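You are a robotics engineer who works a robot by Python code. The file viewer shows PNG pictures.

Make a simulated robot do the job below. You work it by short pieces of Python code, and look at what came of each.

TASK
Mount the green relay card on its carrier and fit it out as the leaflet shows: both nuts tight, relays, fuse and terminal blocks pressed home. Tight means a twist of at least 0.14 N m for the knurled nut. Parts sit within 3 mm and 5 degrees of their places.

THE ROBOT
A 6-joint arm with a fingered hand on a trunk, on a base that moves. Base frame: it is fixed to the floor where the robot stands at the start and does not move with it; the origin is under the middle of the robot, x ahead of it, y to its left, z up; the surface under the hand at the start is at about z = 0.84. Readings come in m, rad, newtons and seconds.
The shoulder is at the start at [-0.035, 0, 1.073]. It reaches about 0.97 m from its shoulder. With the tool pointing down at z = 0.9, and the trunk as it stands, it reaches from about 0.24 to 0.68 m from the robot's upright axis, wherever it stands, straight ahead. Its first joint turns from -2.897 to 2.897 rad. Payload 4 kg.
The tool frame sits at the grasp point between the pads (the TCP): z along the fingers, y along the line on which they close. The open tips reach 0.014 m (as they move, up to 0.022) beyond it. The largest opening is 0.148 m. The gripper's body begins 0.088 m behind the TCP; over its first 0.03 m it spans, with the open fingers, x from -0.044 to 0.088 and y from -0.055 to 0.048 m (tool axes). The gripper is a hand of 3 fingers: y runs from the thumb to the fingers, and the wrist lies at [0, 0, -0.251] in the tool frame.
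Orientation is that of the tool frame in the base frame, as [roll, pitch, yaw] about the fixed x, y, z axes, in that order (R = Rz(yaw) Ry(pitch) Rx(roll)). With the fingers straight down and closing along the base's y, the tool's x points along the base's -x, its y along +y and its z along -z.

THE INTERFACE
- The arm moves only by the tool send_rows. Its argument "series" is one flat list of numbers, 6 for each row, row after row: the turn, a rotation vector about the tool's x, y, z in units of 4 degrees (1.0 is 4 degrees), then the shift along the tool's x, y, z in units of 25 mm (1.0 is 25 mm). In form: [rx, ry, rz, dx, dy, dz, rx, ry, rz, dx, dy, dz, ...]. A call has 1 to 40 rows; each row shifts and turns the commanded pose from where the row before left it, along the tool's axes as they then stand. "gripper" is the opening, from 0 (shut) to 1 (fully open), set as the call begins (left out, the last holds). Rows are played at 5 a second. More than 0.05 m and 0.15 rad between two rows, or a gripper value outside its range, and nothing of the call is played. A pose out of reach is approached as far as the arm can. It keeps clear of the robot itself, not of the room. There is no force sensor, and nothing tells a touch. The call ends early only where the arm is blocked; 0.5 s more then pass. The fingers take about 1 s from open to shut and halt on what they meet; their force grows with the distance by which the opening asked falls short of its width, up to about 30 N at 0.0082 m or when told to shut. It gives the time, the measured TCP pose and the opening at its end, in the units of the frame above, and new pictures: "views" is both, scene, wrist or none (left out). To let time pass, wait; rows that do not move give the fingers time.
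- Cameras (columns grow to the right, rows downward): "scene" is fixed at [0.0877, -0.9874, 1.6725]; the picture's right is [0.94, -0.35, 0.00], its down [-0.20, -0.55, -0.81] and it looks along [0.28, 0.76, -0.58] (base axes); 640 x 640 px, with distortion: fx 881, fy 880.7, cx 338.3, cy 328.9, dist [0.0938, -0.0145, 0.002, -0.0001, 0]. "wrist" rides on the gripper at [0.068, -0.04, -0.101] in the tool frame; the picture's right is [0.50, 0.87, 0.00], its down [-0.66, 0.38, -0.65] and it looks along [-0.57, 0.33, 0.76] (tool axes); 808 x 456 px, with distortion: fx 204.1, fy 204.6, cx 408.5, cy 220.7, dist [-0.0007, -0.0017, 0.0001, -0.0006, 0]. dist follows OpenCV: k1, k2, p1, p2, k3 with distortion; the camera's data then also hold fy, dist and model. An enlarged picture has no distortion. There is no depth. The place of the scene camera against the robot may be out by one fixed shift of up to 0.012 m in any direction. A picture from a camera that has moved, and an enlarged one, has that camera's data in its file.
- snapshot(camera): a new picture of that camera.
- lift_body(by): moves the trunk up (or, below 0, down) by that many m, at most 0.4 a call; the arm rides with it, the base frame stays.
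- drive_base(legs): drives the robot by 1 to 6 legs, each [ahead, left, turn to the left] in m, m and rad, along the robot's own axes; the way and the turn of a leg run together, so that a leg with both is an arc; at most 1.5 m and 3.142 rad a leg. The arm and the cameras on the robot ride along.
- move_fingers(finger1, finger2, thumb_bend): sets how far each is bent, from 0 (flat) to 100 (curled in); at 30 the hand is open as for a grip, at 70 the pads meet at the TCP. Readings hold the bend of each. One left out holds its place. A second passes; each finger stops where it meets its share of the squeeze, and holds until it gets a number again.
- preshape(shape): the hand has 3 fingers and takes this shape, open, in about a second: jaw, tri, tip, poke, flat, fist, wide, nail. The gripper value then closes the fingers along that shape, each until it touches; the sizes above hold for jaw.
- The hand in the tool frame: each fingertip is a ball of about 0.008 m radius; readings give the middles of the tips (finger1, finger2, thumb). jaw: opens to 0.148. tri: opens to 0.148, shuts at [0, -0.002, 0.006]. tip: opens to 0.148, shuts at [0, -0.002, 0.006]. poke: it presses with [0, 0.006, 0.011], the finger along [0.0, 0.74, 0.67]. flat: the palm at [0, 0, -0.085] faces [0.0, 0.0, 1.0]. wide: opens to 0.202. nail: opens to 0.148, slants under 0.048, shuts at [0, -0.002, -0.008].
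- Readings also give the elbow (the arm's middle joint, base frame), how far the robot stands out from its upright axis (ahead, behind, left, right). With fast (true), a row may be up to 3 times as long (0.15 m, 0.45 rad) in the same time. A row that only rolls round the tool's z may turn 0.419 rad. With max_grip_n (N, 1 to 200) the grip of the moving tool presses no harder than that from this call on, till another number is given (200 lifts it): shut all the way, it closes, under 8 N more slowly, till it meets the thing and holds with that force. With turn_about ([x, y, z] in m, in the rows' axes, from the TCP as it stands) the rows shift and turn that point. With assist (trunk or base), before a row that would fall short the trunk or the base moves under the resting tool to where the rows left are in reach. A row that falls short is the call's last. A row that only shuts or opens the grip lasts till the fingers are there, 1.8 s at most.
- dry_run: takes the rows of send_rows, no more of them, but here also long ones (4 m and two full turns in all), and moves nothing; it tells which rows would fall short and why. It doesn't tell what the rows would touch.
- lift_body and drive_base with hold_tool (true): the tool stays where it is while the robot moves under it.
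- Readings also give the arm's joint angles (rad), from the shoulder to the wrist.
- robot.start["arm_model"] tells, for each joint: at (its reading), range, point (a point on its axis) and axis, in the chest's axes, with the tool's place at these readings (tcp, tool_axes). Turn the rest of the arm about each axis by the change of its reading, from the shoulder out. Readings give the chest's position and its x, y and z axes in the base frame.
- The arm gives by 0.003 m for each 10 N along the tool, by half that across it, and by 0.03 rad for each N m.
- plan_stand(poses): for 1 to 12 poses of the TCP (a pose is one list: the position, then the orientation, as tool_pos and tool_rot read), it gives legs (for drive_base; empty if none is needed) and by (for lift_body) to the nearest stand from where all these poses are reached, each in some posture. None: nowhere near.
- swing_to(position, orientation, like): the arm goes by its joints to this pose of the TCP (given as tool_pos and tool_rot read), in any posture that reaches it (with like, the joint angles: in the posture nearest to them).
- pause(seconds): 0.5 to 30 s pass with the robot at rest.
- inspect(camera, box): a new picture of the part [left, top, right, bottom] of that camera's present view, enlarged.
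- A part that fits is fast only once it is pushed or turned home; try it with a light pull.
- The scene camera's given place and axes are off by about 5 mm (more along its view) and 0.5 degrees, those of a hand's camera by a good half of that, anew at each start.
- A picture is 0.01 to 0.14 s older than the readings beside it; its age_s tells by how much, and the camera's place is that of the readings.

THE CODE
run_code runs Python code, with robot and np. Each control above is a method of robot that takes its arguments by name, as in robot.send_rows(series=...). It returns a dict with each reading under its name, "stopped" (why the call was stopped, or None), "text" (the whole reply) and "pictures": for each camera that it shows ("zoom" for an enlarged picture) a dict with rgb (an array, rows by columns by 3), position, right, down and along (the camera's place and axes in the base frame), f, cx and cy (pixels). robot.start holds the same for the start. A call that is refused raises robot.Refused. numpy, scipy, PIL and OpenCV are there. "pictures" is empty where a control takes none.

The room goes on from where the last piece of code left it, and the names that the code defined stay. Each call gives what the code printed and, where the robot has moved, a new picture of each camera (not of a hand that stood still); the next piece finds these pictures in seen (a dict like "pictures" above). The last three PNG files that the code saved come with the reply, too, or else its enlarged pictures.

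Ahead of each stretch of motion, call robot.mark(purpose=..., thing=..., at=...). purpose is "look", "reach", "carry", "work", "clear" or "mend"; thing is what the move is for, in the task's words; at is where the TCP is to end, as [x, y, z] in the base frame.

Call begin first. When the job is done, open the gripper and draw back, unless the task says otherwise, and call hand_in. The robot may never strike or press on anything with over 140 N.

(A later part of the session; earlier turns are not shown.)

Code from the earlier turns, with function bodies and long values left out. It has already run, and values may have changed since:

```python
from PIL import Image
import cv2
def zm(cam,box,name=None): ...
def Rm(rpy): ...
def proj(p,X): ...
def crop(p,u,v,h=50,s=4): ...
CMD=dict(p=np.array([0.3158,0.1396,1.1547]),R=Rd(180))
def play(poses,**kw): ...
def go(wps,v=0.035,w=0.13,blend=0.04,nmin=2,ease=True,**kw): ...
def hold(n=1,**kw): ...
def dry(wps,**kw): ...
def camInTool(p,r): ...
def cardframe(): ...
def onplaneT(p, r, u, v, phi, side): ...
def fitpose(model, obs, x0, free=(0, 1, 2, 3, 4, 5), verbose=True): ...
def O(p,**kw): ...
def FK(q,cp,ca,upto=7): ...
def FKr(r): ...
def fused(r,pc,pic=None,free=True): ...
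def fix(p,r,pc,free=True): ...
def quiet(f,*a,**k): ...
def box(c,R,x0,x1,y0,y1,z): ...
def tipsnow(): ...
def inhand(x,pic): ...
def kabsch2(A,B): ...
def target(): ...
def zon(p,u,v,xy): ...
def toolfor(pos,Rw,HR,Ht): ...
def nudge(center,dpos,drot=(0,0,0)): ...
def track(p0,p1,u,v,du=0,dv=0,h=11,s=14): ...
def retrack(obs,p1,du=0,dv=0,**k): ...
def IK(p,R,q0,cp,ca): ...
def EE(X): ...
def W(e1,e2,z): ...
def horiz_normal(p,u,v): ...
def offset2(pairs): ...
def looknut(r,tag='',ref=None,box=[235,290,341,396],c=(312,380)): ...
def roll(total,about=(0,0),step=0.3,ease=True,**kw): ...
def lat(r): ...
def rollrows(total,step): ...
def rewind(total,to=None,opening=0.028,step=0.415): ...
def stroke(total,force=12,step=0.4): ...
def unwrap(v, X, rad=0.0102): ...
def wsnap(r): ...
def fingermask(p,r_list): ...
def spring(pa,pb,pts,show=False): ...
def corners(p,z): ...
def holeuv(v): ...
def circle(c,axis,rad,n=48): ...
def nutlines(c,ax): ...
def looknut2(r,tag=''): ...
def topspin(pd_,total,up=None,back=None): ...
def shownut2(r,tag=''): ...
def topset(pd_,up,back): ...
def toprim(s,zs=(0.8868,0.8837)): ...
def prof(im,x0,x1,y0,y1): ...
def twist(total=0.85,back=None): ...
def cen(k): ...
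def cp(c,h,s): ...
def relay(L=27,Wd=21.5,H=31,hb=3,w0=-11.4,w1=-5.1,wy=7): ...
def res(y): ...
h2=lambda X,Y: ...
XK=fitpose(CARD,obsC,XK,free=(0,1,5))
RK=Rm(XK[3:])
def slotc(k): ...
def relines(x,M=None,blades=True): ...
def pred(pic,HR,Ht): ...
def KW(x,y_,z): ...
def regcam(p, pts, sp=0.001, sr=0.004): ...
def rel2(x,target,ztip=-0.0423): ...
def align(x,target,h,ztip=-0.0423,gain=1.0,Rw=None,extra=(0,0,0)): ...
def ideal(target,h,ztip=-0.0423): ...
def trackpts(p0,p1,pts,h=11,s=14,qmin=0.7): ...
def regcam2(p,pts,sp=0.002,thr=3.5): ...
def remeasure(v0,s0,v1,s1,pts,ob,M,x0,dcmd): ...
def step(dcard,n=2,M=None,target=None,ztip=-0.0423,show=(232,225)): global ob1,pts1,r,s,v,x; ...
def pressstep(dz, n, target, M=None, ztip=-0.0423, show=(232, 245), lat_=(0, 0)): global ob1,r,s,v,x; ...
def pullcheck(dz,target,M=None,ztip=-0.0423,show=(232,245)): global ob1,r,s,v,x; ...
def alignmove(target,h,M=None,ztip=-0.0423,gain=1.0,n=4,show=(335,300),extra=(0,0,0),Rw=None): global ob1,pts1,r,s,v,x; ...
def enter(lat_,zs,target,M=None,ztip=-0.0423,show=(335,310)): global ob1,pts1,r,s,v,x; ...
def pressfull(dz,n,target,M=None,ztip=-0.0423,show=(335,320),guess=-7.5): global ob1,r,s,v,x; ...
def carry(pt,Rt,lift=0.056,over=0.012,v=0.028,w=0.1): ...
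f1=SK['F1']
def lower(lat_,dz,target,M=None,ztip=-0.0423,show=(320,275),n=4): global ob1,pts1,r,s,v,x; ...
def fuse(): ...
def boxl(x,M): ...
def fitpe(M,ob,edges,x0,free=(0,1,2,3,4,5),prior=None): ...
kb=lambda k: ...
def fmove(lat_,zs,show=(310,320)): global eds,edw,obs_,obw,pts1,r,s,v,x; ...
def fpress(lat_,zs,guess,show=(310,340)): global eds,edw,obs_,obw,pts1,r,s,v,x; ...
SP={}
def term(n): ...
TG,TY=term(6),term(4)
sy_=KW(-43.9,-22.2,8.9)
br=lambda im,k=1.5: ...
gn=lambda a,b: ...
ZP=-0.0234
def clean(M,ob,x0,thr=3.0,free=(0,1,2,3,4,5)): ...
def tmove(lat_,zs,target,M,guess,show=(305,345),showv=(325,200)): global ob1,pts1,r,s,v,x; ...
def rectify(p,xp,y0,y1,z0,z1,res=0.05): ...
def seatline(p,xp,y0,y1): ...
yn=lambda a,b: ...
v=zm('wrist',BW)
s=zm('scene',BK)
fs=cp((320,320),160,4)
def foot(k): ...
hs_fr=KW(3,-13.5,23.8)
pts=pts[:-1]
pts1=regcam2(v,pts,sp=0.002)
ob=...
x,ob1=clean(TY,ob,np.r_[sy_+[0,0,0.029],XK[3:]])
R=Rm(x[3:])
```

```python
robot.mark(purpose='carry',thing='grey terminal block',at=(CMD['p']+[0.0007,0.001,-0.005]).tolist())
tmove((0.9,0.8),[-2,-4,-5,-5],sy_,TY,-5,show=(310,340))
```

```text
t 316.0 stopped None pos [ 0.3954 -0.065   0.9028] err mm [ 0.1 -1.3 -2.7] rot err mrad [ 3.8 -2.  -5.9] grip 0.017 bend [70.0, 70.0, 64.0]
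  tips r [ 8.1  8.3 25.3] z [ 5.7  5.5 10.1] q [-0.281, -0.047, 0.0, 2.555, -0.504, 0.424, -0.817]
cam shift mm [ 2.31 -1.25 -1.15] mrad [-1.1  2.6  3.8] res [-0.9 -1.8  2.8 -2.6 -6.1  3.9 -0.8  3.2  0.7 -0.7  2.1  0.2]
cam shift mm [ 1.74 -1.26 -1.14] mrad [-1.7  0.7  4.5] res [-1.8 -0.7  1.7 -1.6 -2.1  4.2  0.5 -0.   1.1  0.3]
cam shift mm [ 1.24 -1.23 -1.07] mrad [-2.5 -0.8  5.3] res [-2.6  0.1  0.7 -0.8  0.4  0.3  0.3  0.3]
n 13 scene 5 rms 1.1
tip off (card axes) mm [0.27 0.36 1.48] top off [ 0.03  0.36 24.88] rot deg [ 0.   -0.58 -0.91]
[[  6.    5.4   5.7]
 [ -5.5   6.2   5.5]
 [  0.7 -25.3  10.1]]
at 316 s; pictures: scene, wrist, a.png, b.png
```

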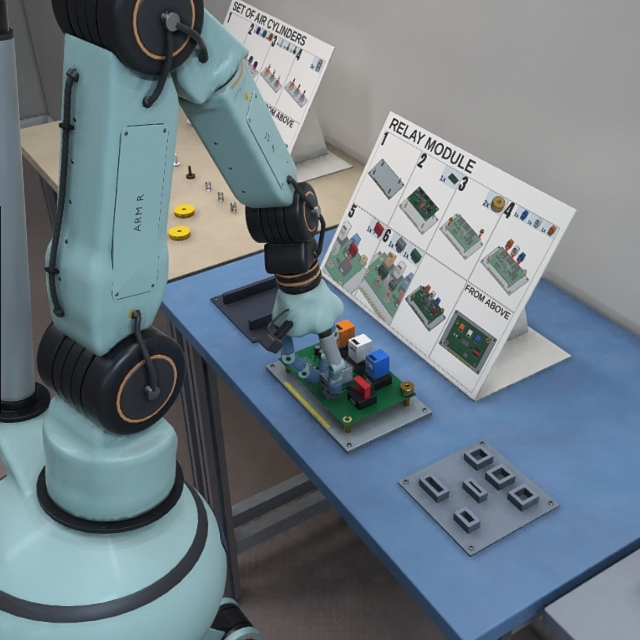

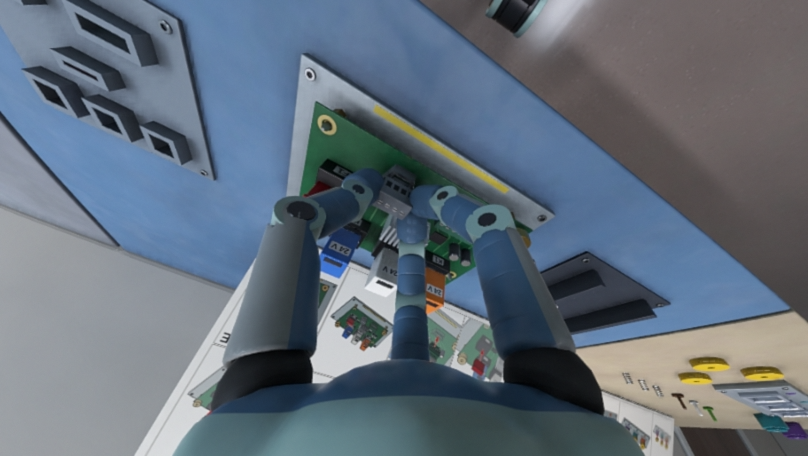

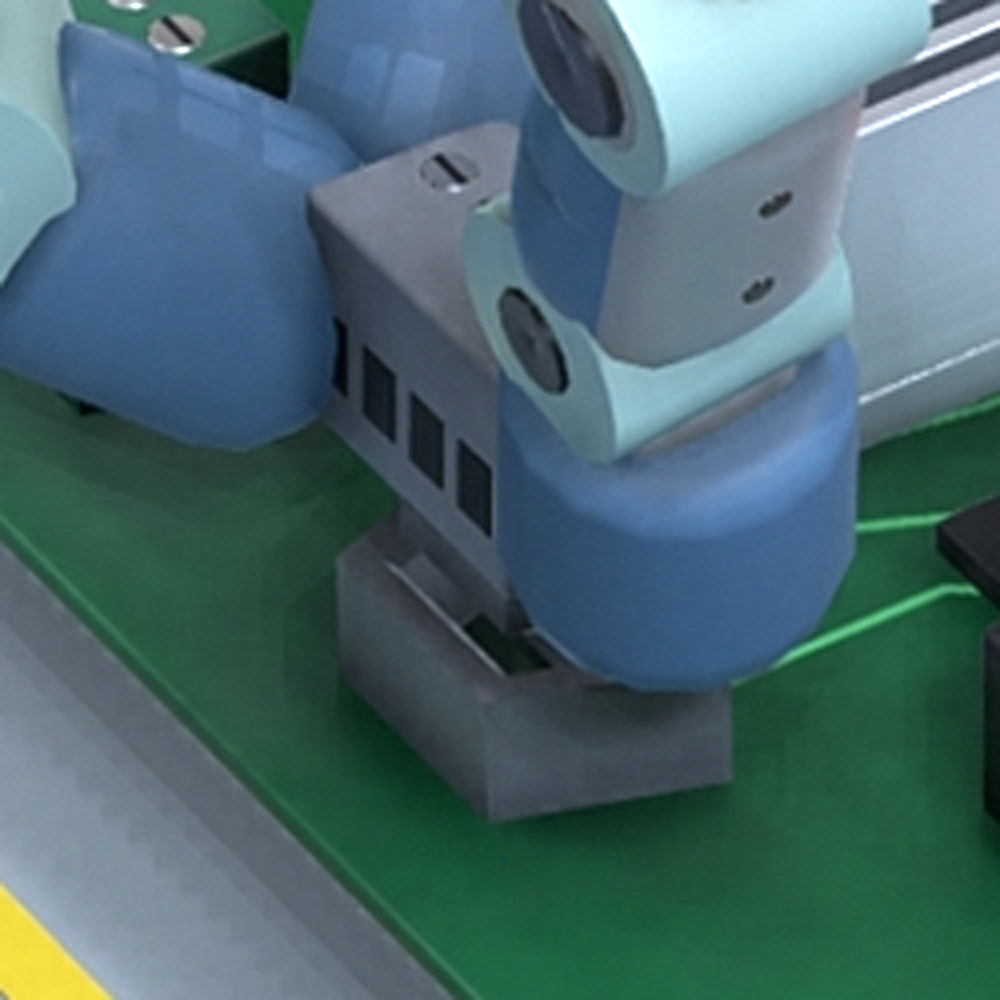

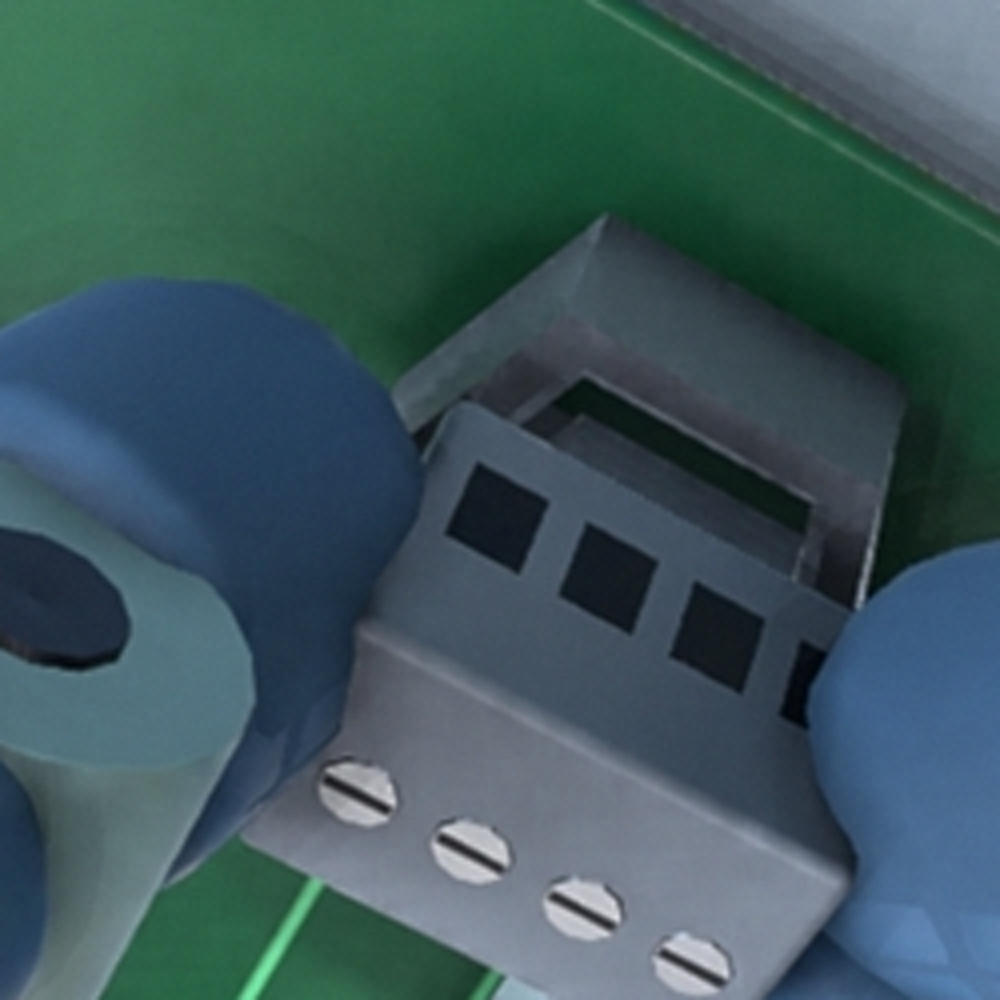

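```python
robot.mark(purpose='carry',thing='grey terminal block',at=(CMD['p']+[0,0,-0.005]).tolist())
tmove((-0.2,-0.2),[-1.7,-3.4,-5,-5],sy_,TY,-5,show=(310,350))
```

```text
t 316.8 stopped None pos [ 0.3961 -0.0653  0.8974] err mm [ 0.9 -1.3 -3.1] rot err mrad [ 3.8 -2.  -5.9] grip 0.017 bend [70.0, 70.0, 64.0]
  tips r [ 8.1  8.3 25.3] z [ 5.7  5.5 10.1] q [-0.276, -0.031, 0.0, 2.559, -0.52, 0.407, -0.803]
cam shift mm [ 1.2  -1.85 -1.06] mrad [-3.  -1.3  6.2] res [-2.4 -0.1  0.9 -1.2  0.6  0.8 -0.1  0.4]
n 12 scene 5 rms 0.73
tip off (card axes) mm [-0.24 -0.48 -3.87] top off [ 0.89 -0.25 19.51] rot deg [-0.58  2.79 -0.51]
[[  6.    5.4   5.7]
 [ -5.5   6.2   5.5]
 [  0.7 -25.3  10.1]]
at 317 s; pictures: scene, wrist, a.png, b.png
```

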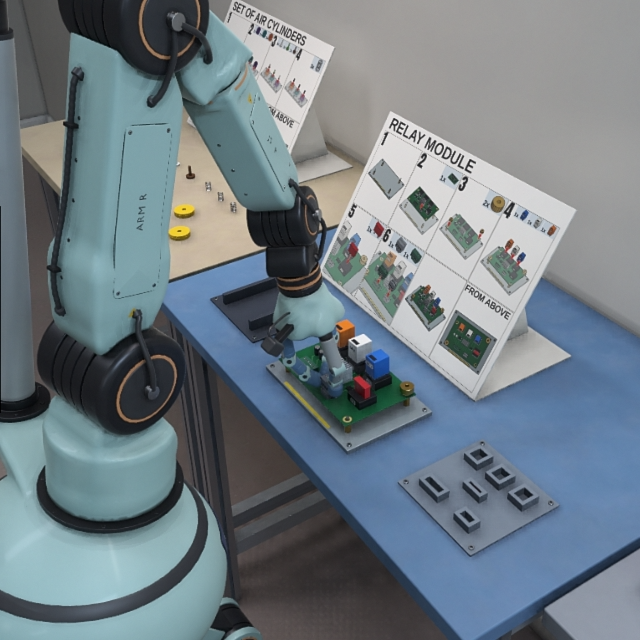

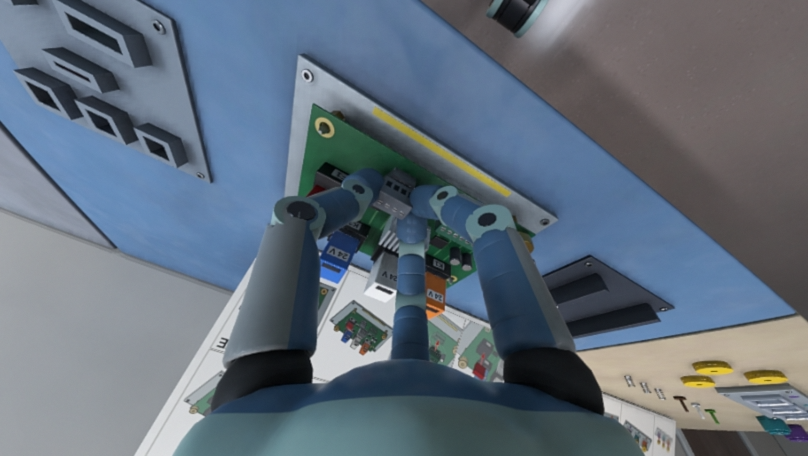

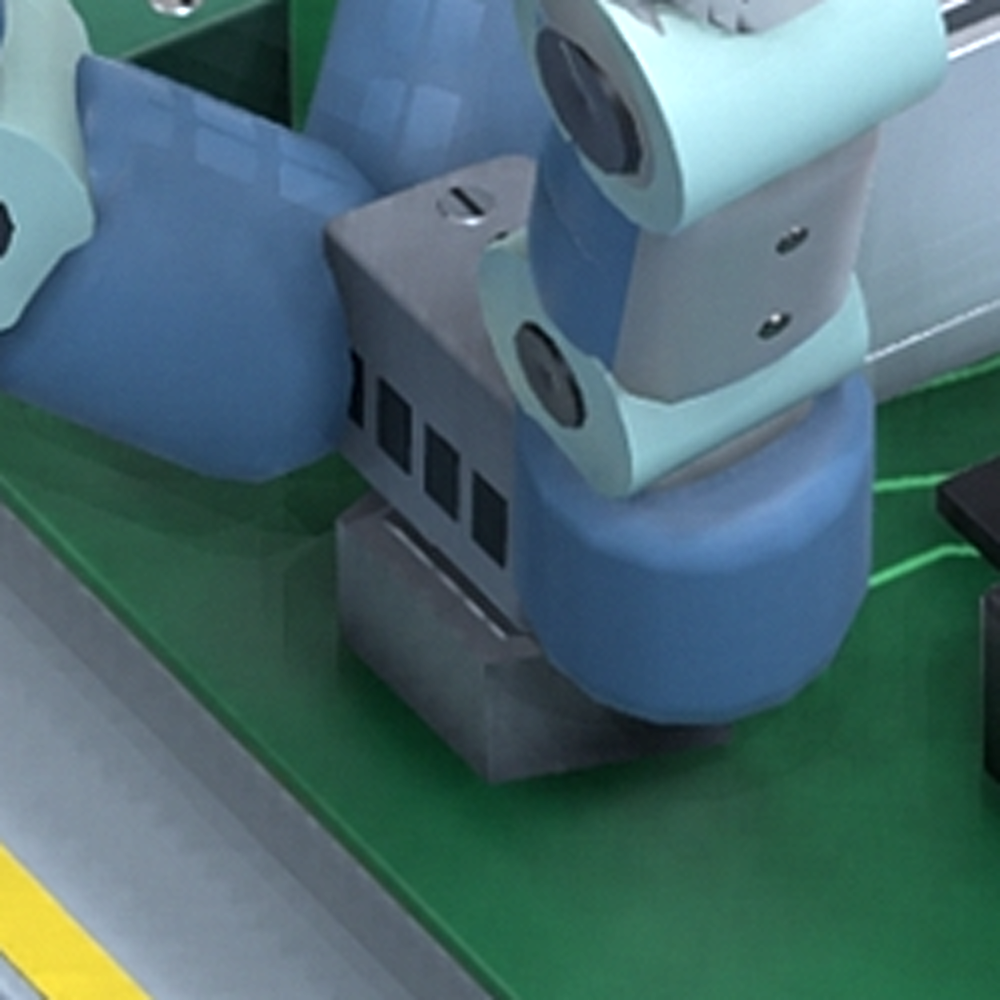

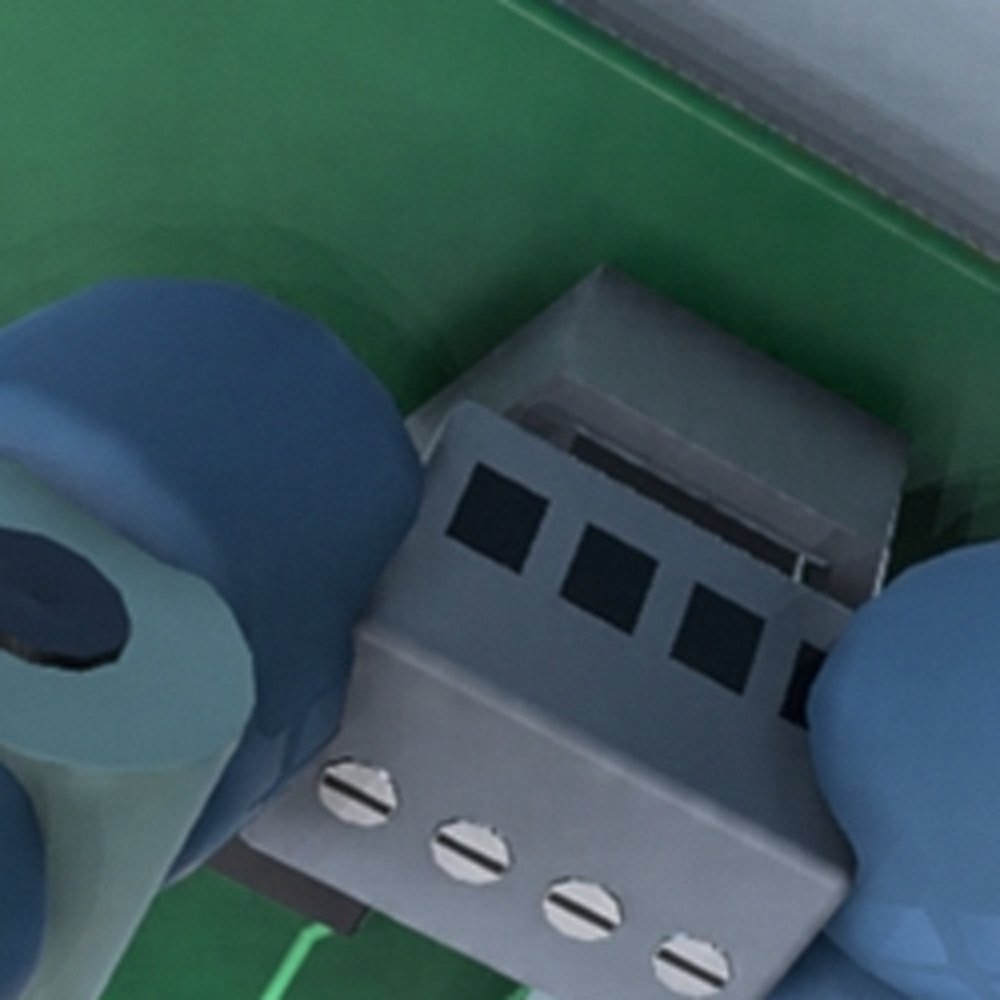

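```python
robot.mark(purpose='work',thing='grey terminal block',at=(CMD['p']+[0,0,-0.004]).tolist())
zn0=CMD['p'][2]
tmove((-0.6,0.0),[-2,-4,-6,-8,-10,-11,-11],sy_,TY,-3.6,show=(310,360))
sz=zm('scene',[310,370,350,410]); im=seatline(sz,-50.85,-30,-14.5)
Image.fromarray(br(sz['rgb'])).save('c.png')
```

```text
t 318.6 stopped None pos [ 0.3943 -0.0641  0.8908] err mm [-0.3  0.   1.3] rot err mrad [-8.  -3.6 -6.5] grip 0.017 bend [71.0, 71.0, 63.0]
  tips r [ 7.7  8.4 26.5] z [4.1 3.1 9.7] q [-0.288, -0.005, 0.0, 2.56, -0.579, 0.396, -0.733]
cam shift mm [ 2.01 -1.88 -0.34] mrad [-3.2 -1.   4.6] res [-3.8 -0.3  1.3 -0.4  0.3  0.7]
n 12 scene 5 rms 0.87
tip off (card axes) mm [-0.35 -0.24 -7.44] top off [-0.23  0.08 15.96] rot deg [-0.77  0.29 -0.6 ]
[[  5.6   5.3   4.1]
 [ -5.7   6.2   3.1]
 [ -0.2 -26.5   9.7]]
edges [24.6, 18.0, 17.55, 12.75, 9.55, 9.1, 1.75, 1.45, -0.0]
edges [25.7, 25.25, 24.7, 18.1, 17.7, 12.85, 9.65, 9.1, 1.7, 0.05]
at 319 s; pictures: scene, wrist, a.png, b.png, c.png
```

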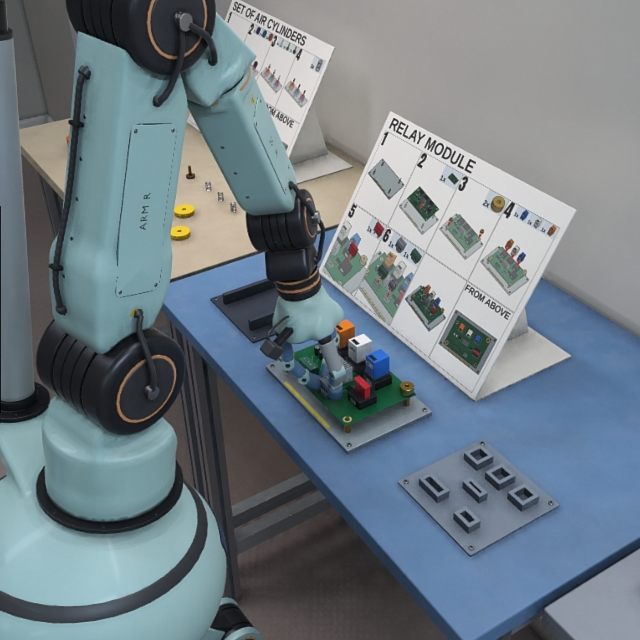

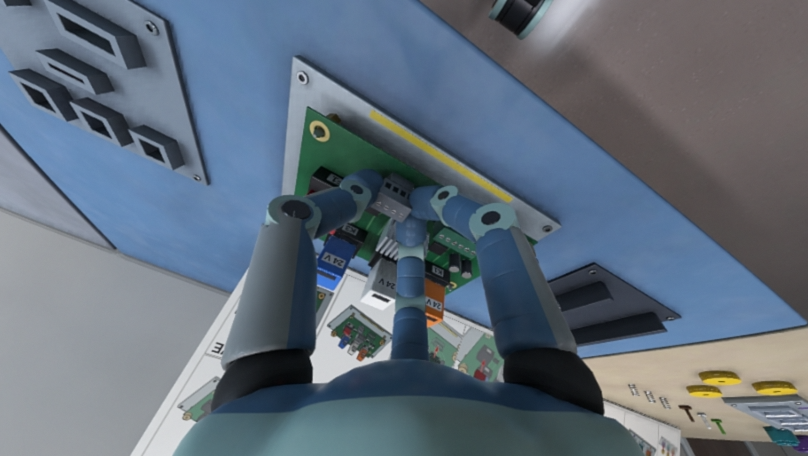

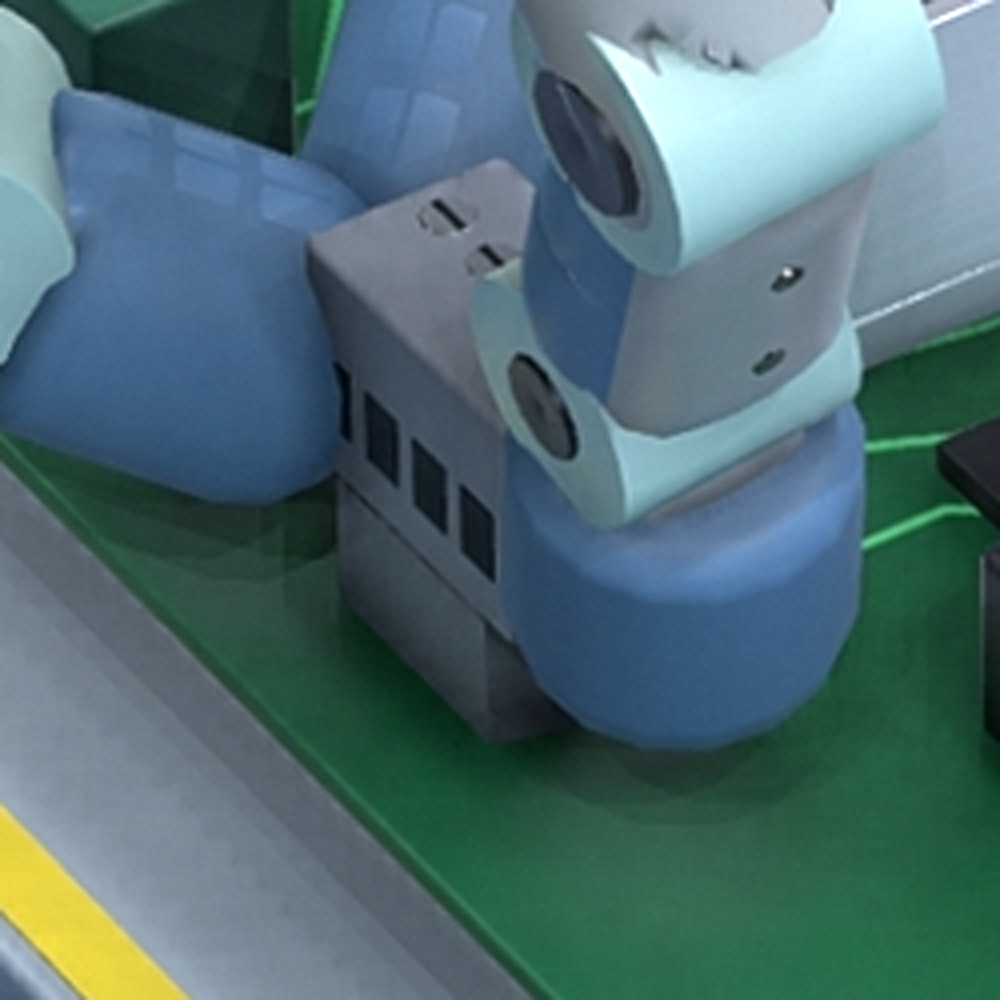

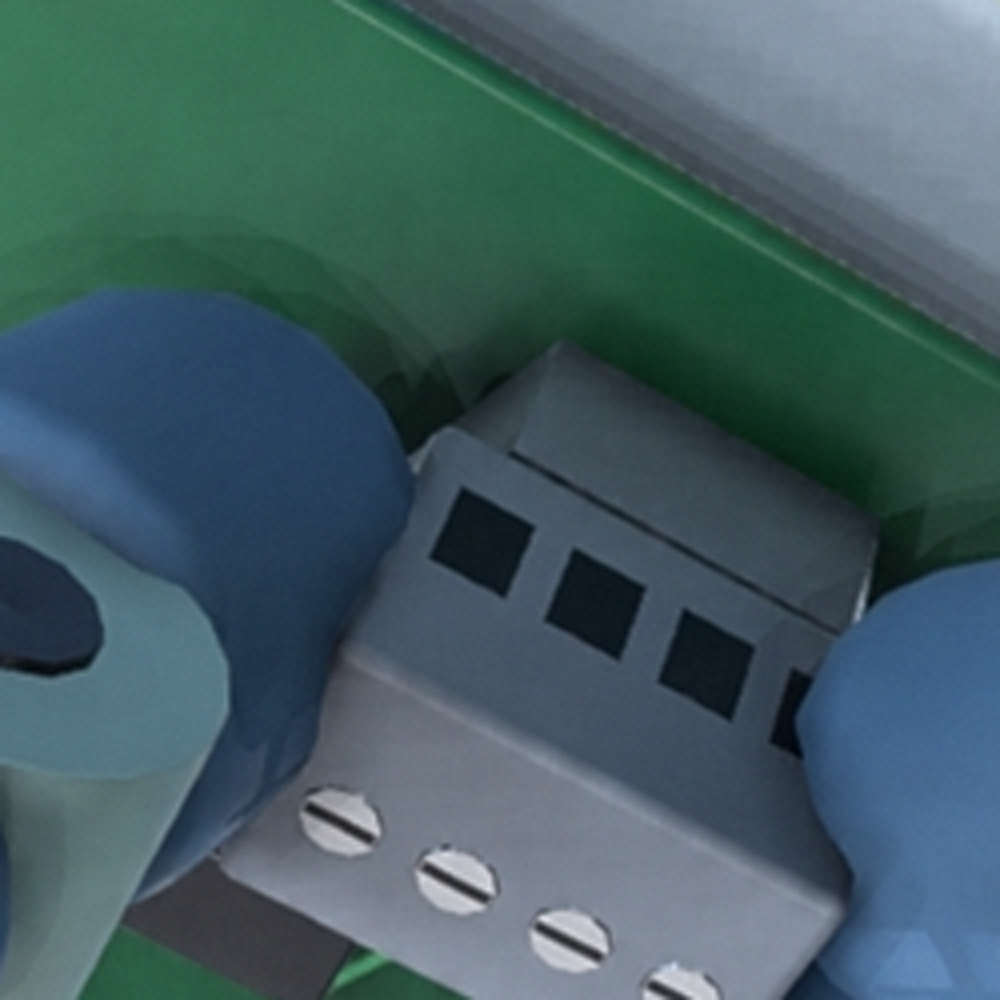

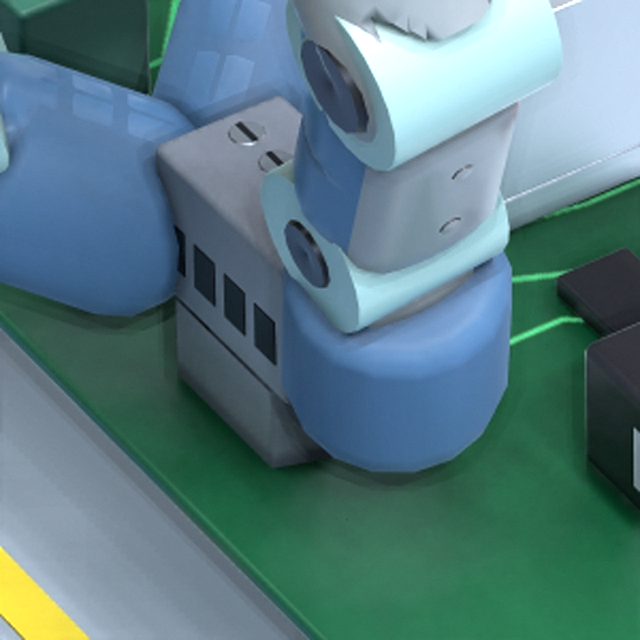

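```python
robot.mark(purpose='work',thing='grey terminal block',at=(CMD['p']+[0,0,0.001]).tolist())
tmove((0.0,0.0),[-1.5,-3,-3],sy_,TY,0,show=(310,360))
sz=zm('scene',[310,370,350,410]); im=seatline(sz,-50.85,-30,-14.5)
Image.fromarray(br(sz['rgb'])).save('c.png')
print(CMD['p'],zn0)
```

```text
t 319.2 stopped None pos [ 0.3963 -0.0626  0.8902] err mm [1.7 1.5 3.7] rot err mrad [-8.5 -5.7 -8.6] grip 0.0168 bend [71.0, 71.0, 63.0]
  tips r [ 8.3  7.2 26.9] z [3.  2.8 8.5] q [-0.291, -0.002, 0.0, 2.559, -0.59, 0.394, -0.719]
cam shift mm [ 0.7  -2.77 -0.78] mrad [-3.9 -0.5  5.4] res [-3.6 -0.7  1.3 -0.2  0.3  0.9]
n 12 scene 5 rms 0.89
tip off (card axes) mm [-0.28 -0.27 -7.42] top off [-0.23  0.11 15.98] rot deg [-0.94  0.11 -0.67]
[[  6.6   5.    3. ]
 [ -5.6   4.5   2.8]
 [ -0.1 -26.9   8.5]]
edges [24.6, 18.0, 17.55, 12.75, 9.55, 9.1, 1.75, -0.0]
edges [25.35, 24.75, 18.1, 17.7, 12.85, 9.65, 9.1, 1.65, 0.05]
[ 0.3946 -0.0641  0.8865] 0.9005407255301316
at 319 s; pictures: scene, wrist, a.png, b.png, c.png
```

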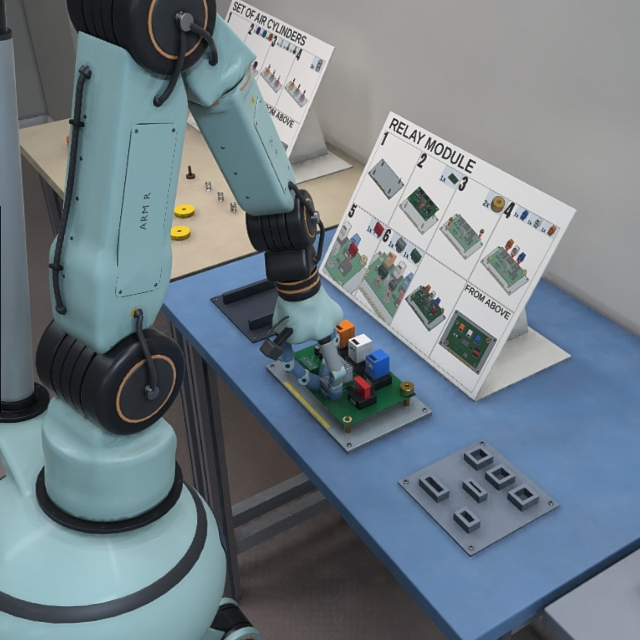

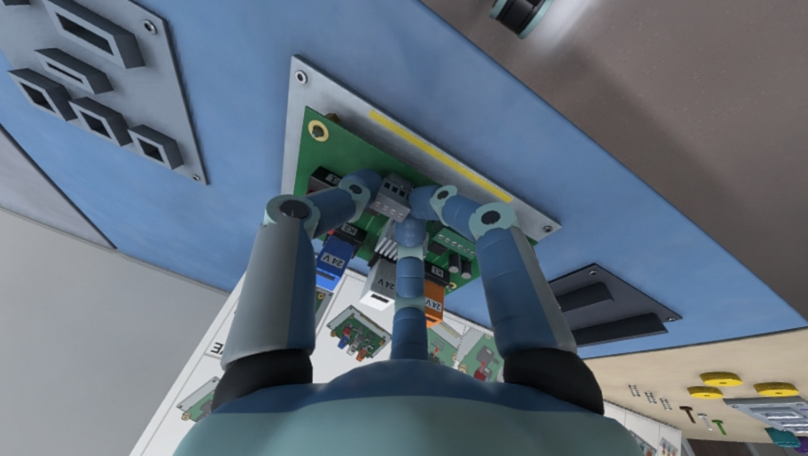

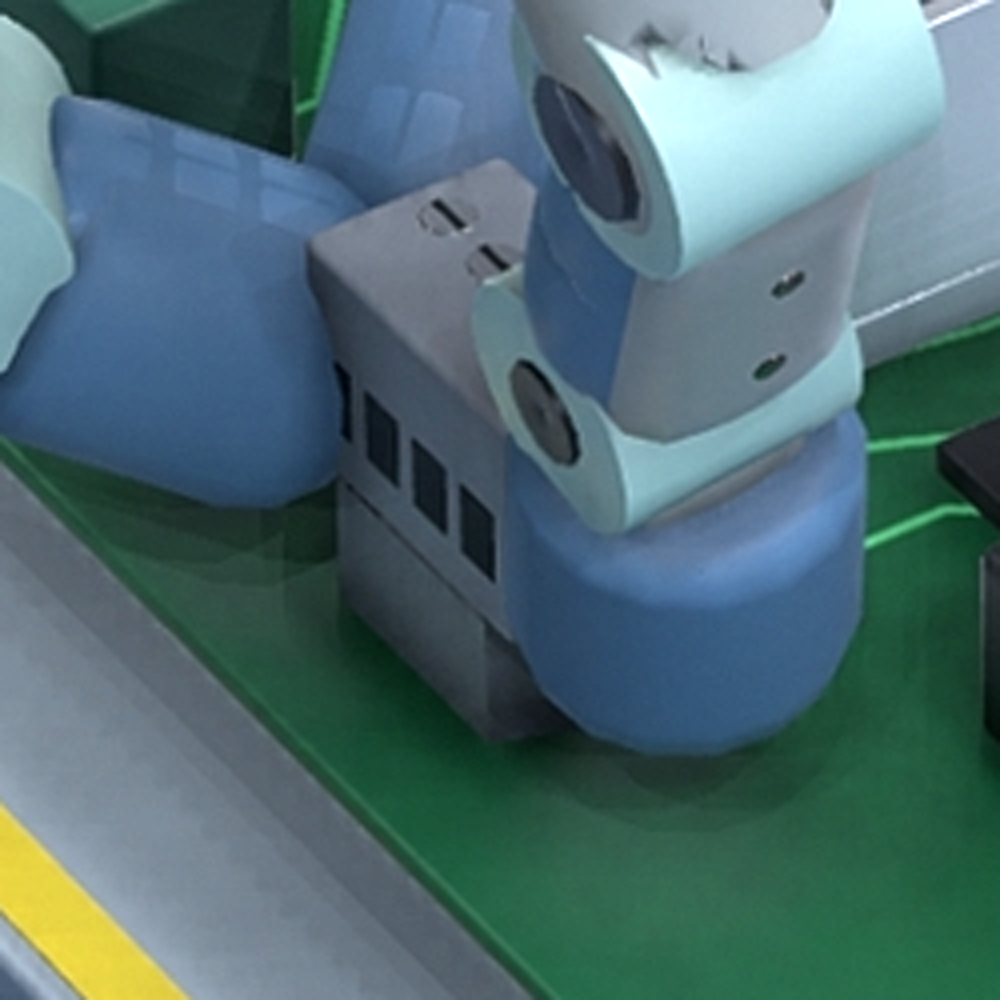

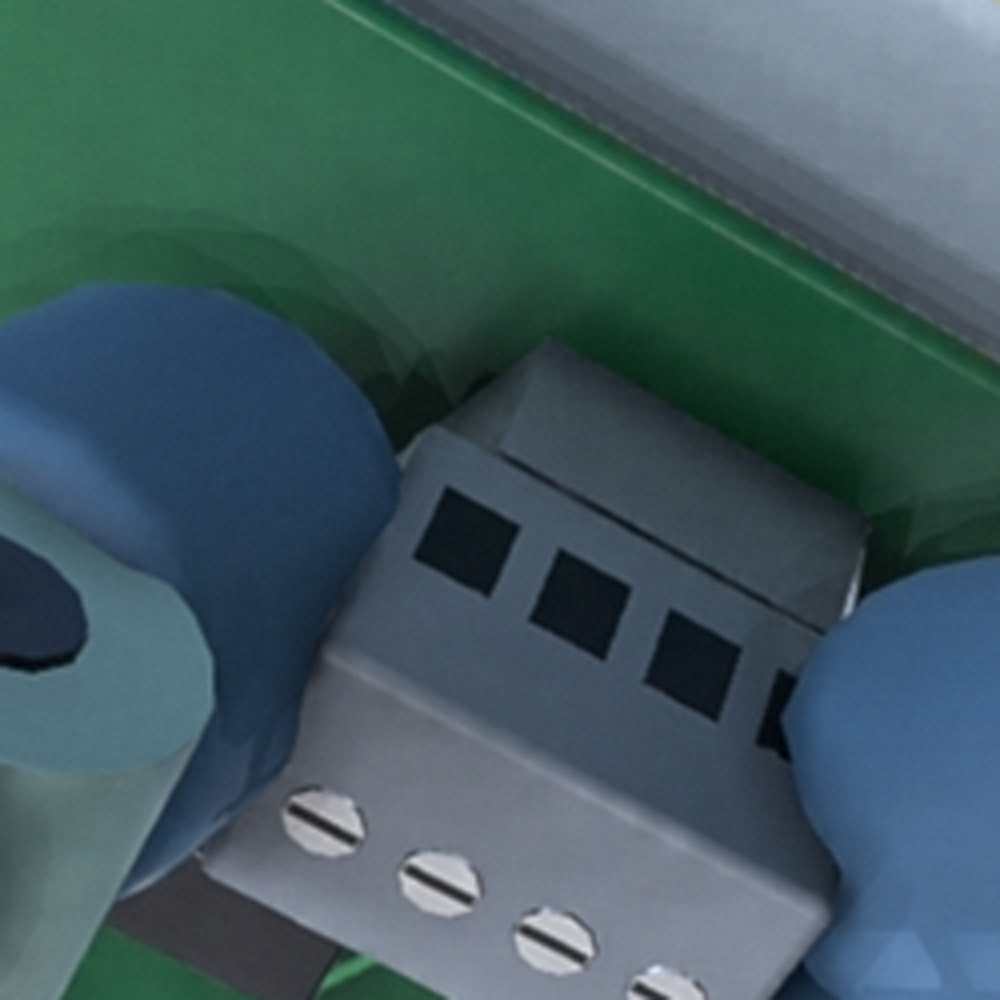

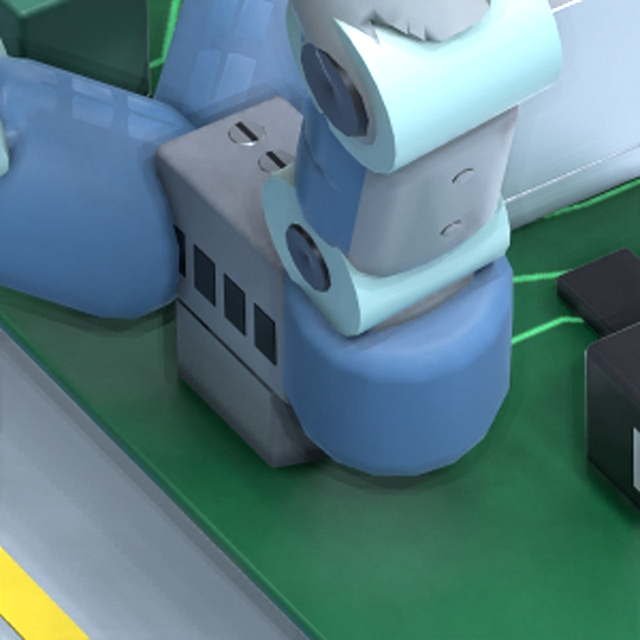

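```python
robot.mark(purpose='work',thing='grey terminal block',at=(CMD['p']+[0,0,0.0115]).tolist())
tmove((0.0,0.0),[3,6,9,11,12,12],sy_,TY,0,show=(310,360))
sz=zm('scene',[310,370,350,410]); im=seatline(sz,-50.85,-30,-14.5)
Image.fromarray(br(sz['rgb'])).save('c.png')
print(CMD['p'],zn0)
```

```text
t 320.5 stopped None pos [ 0.3961 -0.0649  0.8963] err mm [ 1.5 -0.8 -2.2] rot err mrad [-2.6 -0.3 -6.7] grip 0.0171 bend [71.0, 71.0, 63.0]
  tips r [ 7.7  8.2 26.9] z [4.4 4.3 8.5] q [-0.284, -0.024, 0.0, 2.559, -0.543, 0.408, -0.775]
cam shift mm [ 0.67 -1.85 -0.99] mrad [-4.7 -0.7  8.1] res [-2.5 -0.1  1.3 -1.1  0.3  1. ]
n 7 scene 0 rms 0.35
tip off (card axes) mm [-2.25 -1.16 -1.82] top off [-1.05 -0.84 21.54] rot deg [-0.83  2.93 -1.75]
[[  5.9   5.    4.4]
 [ -6.9   4.5   4.3]
 [ -0.1 -26.9   8.5]]
edges [23.0, 17.5, 14.1, 12.65, 12.25, 11.8, 10.8, 9.0, 1.75, 1.4, -0.05]
edges [23.35, 22.85, 22.4, 17.35, 14.0, 12.95, 12.4, 11.65, 10.6, 9.05, 1.85, 1.55, -0.0]
[ 0.3946 -0.0641  0.8985] 0.9005407255301316
at 321 s; pictures: scene, wrist, a.png, b.png, c.png
```

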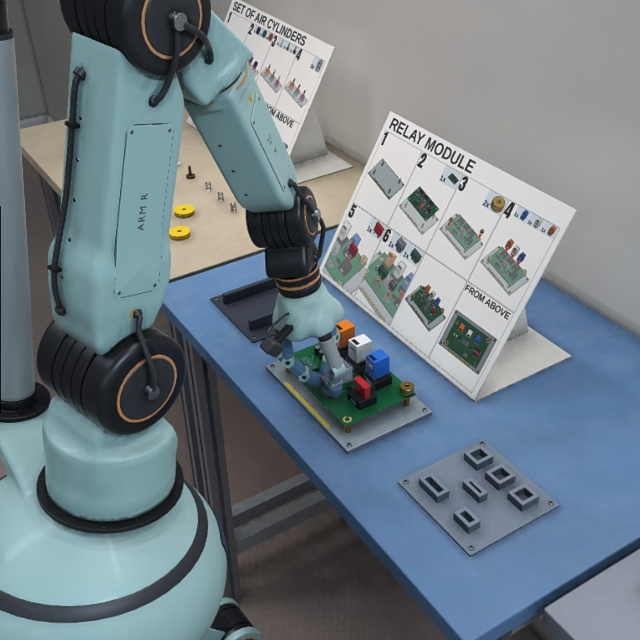

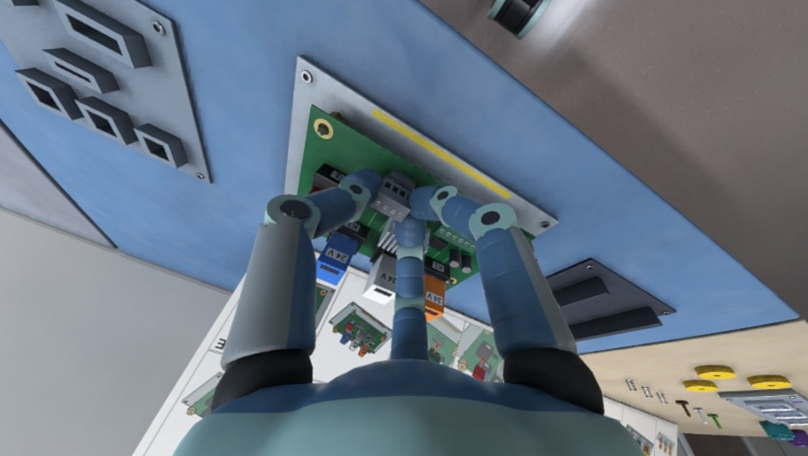

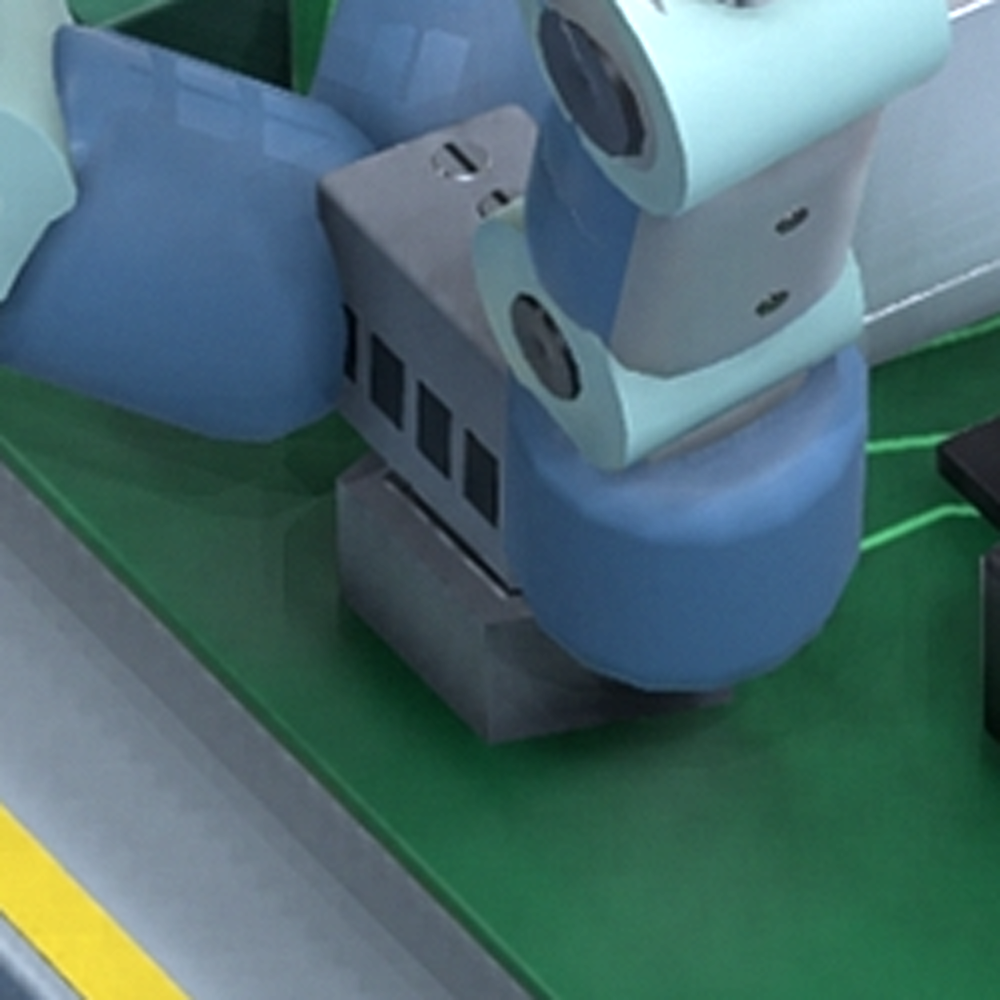

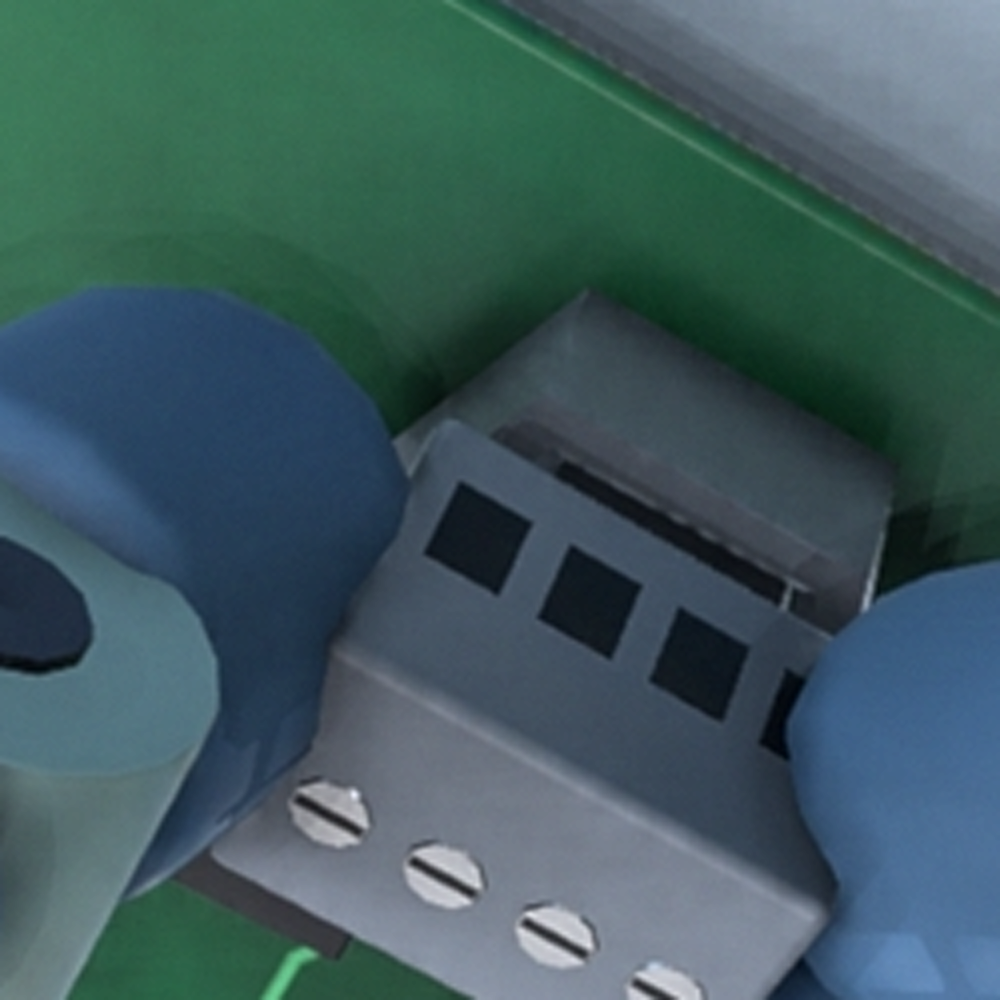

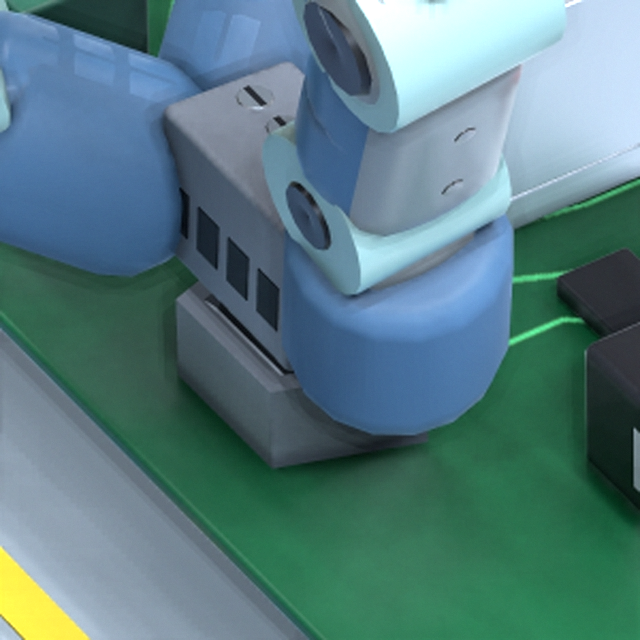

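```python
fs=cp((310,360),125,4)
ob=[o for o in ob1 if o[0] is v]+O(s,s1=fs(459,160),w2=fs(387,385),w3=fs(434,431),w4=fs(481,479),nl=fs(317,183))
x,ob1=clean(TY,ob,np.r_[sy_+[0,0,0.02],XK[3:]]);rel2(x,sy_,ZP)
robot.mark(purpose='mend',thing='grey terminal block',at=(CMD['p']+[0,0,0.009]).tolist())
tmove((0.0,0.0),[2.5,5,7.5,9,9],sy_,TY,8.5,show=(310,340))
```

```text
n 12 scene 5 rms 0.97
tip off (card axes) mm [-0.76 -0.75 -3.04] top off [ 0.04 -0.62 20.34] rot deg [-0.34  1.96 -1.35]
t 321.9 stopped None pos [ 0.3935 -0.0653  0.9048] err mm [-1.1 -1.2 -2.7] rot err mrad [-4.6 -0.8 -6.9] grip 0.0171 bend [71.0, 71.0, 63.0]
  tips r [ 7.7  8.2 26. ] z [4.4 4.3 9.3] q [-0.288, -0.052, 0.0, 2.553, -0.508, 0.442, -0.808]
cam shift mm [ 1.32 -1.35 -1.03] mrad [-2.8 -0.6  4.4] res [-2.5 -0.6  1.  -0.2  0.4  0.8]
n 12 scene 5 rms 1.71
tip off (card axes) mm [-1.83 -0.63  5.76] top off [-0.94 -0.49 29.14] rot deg [-0.39  2.19 -2.16]
[[  5.9   5.    4.4]
 [ -6.9   4.5   4.3]
 [ -0.2 -26.    9.3]]
at 322 s; pictures: scene, wrist, a.png, b.png
```

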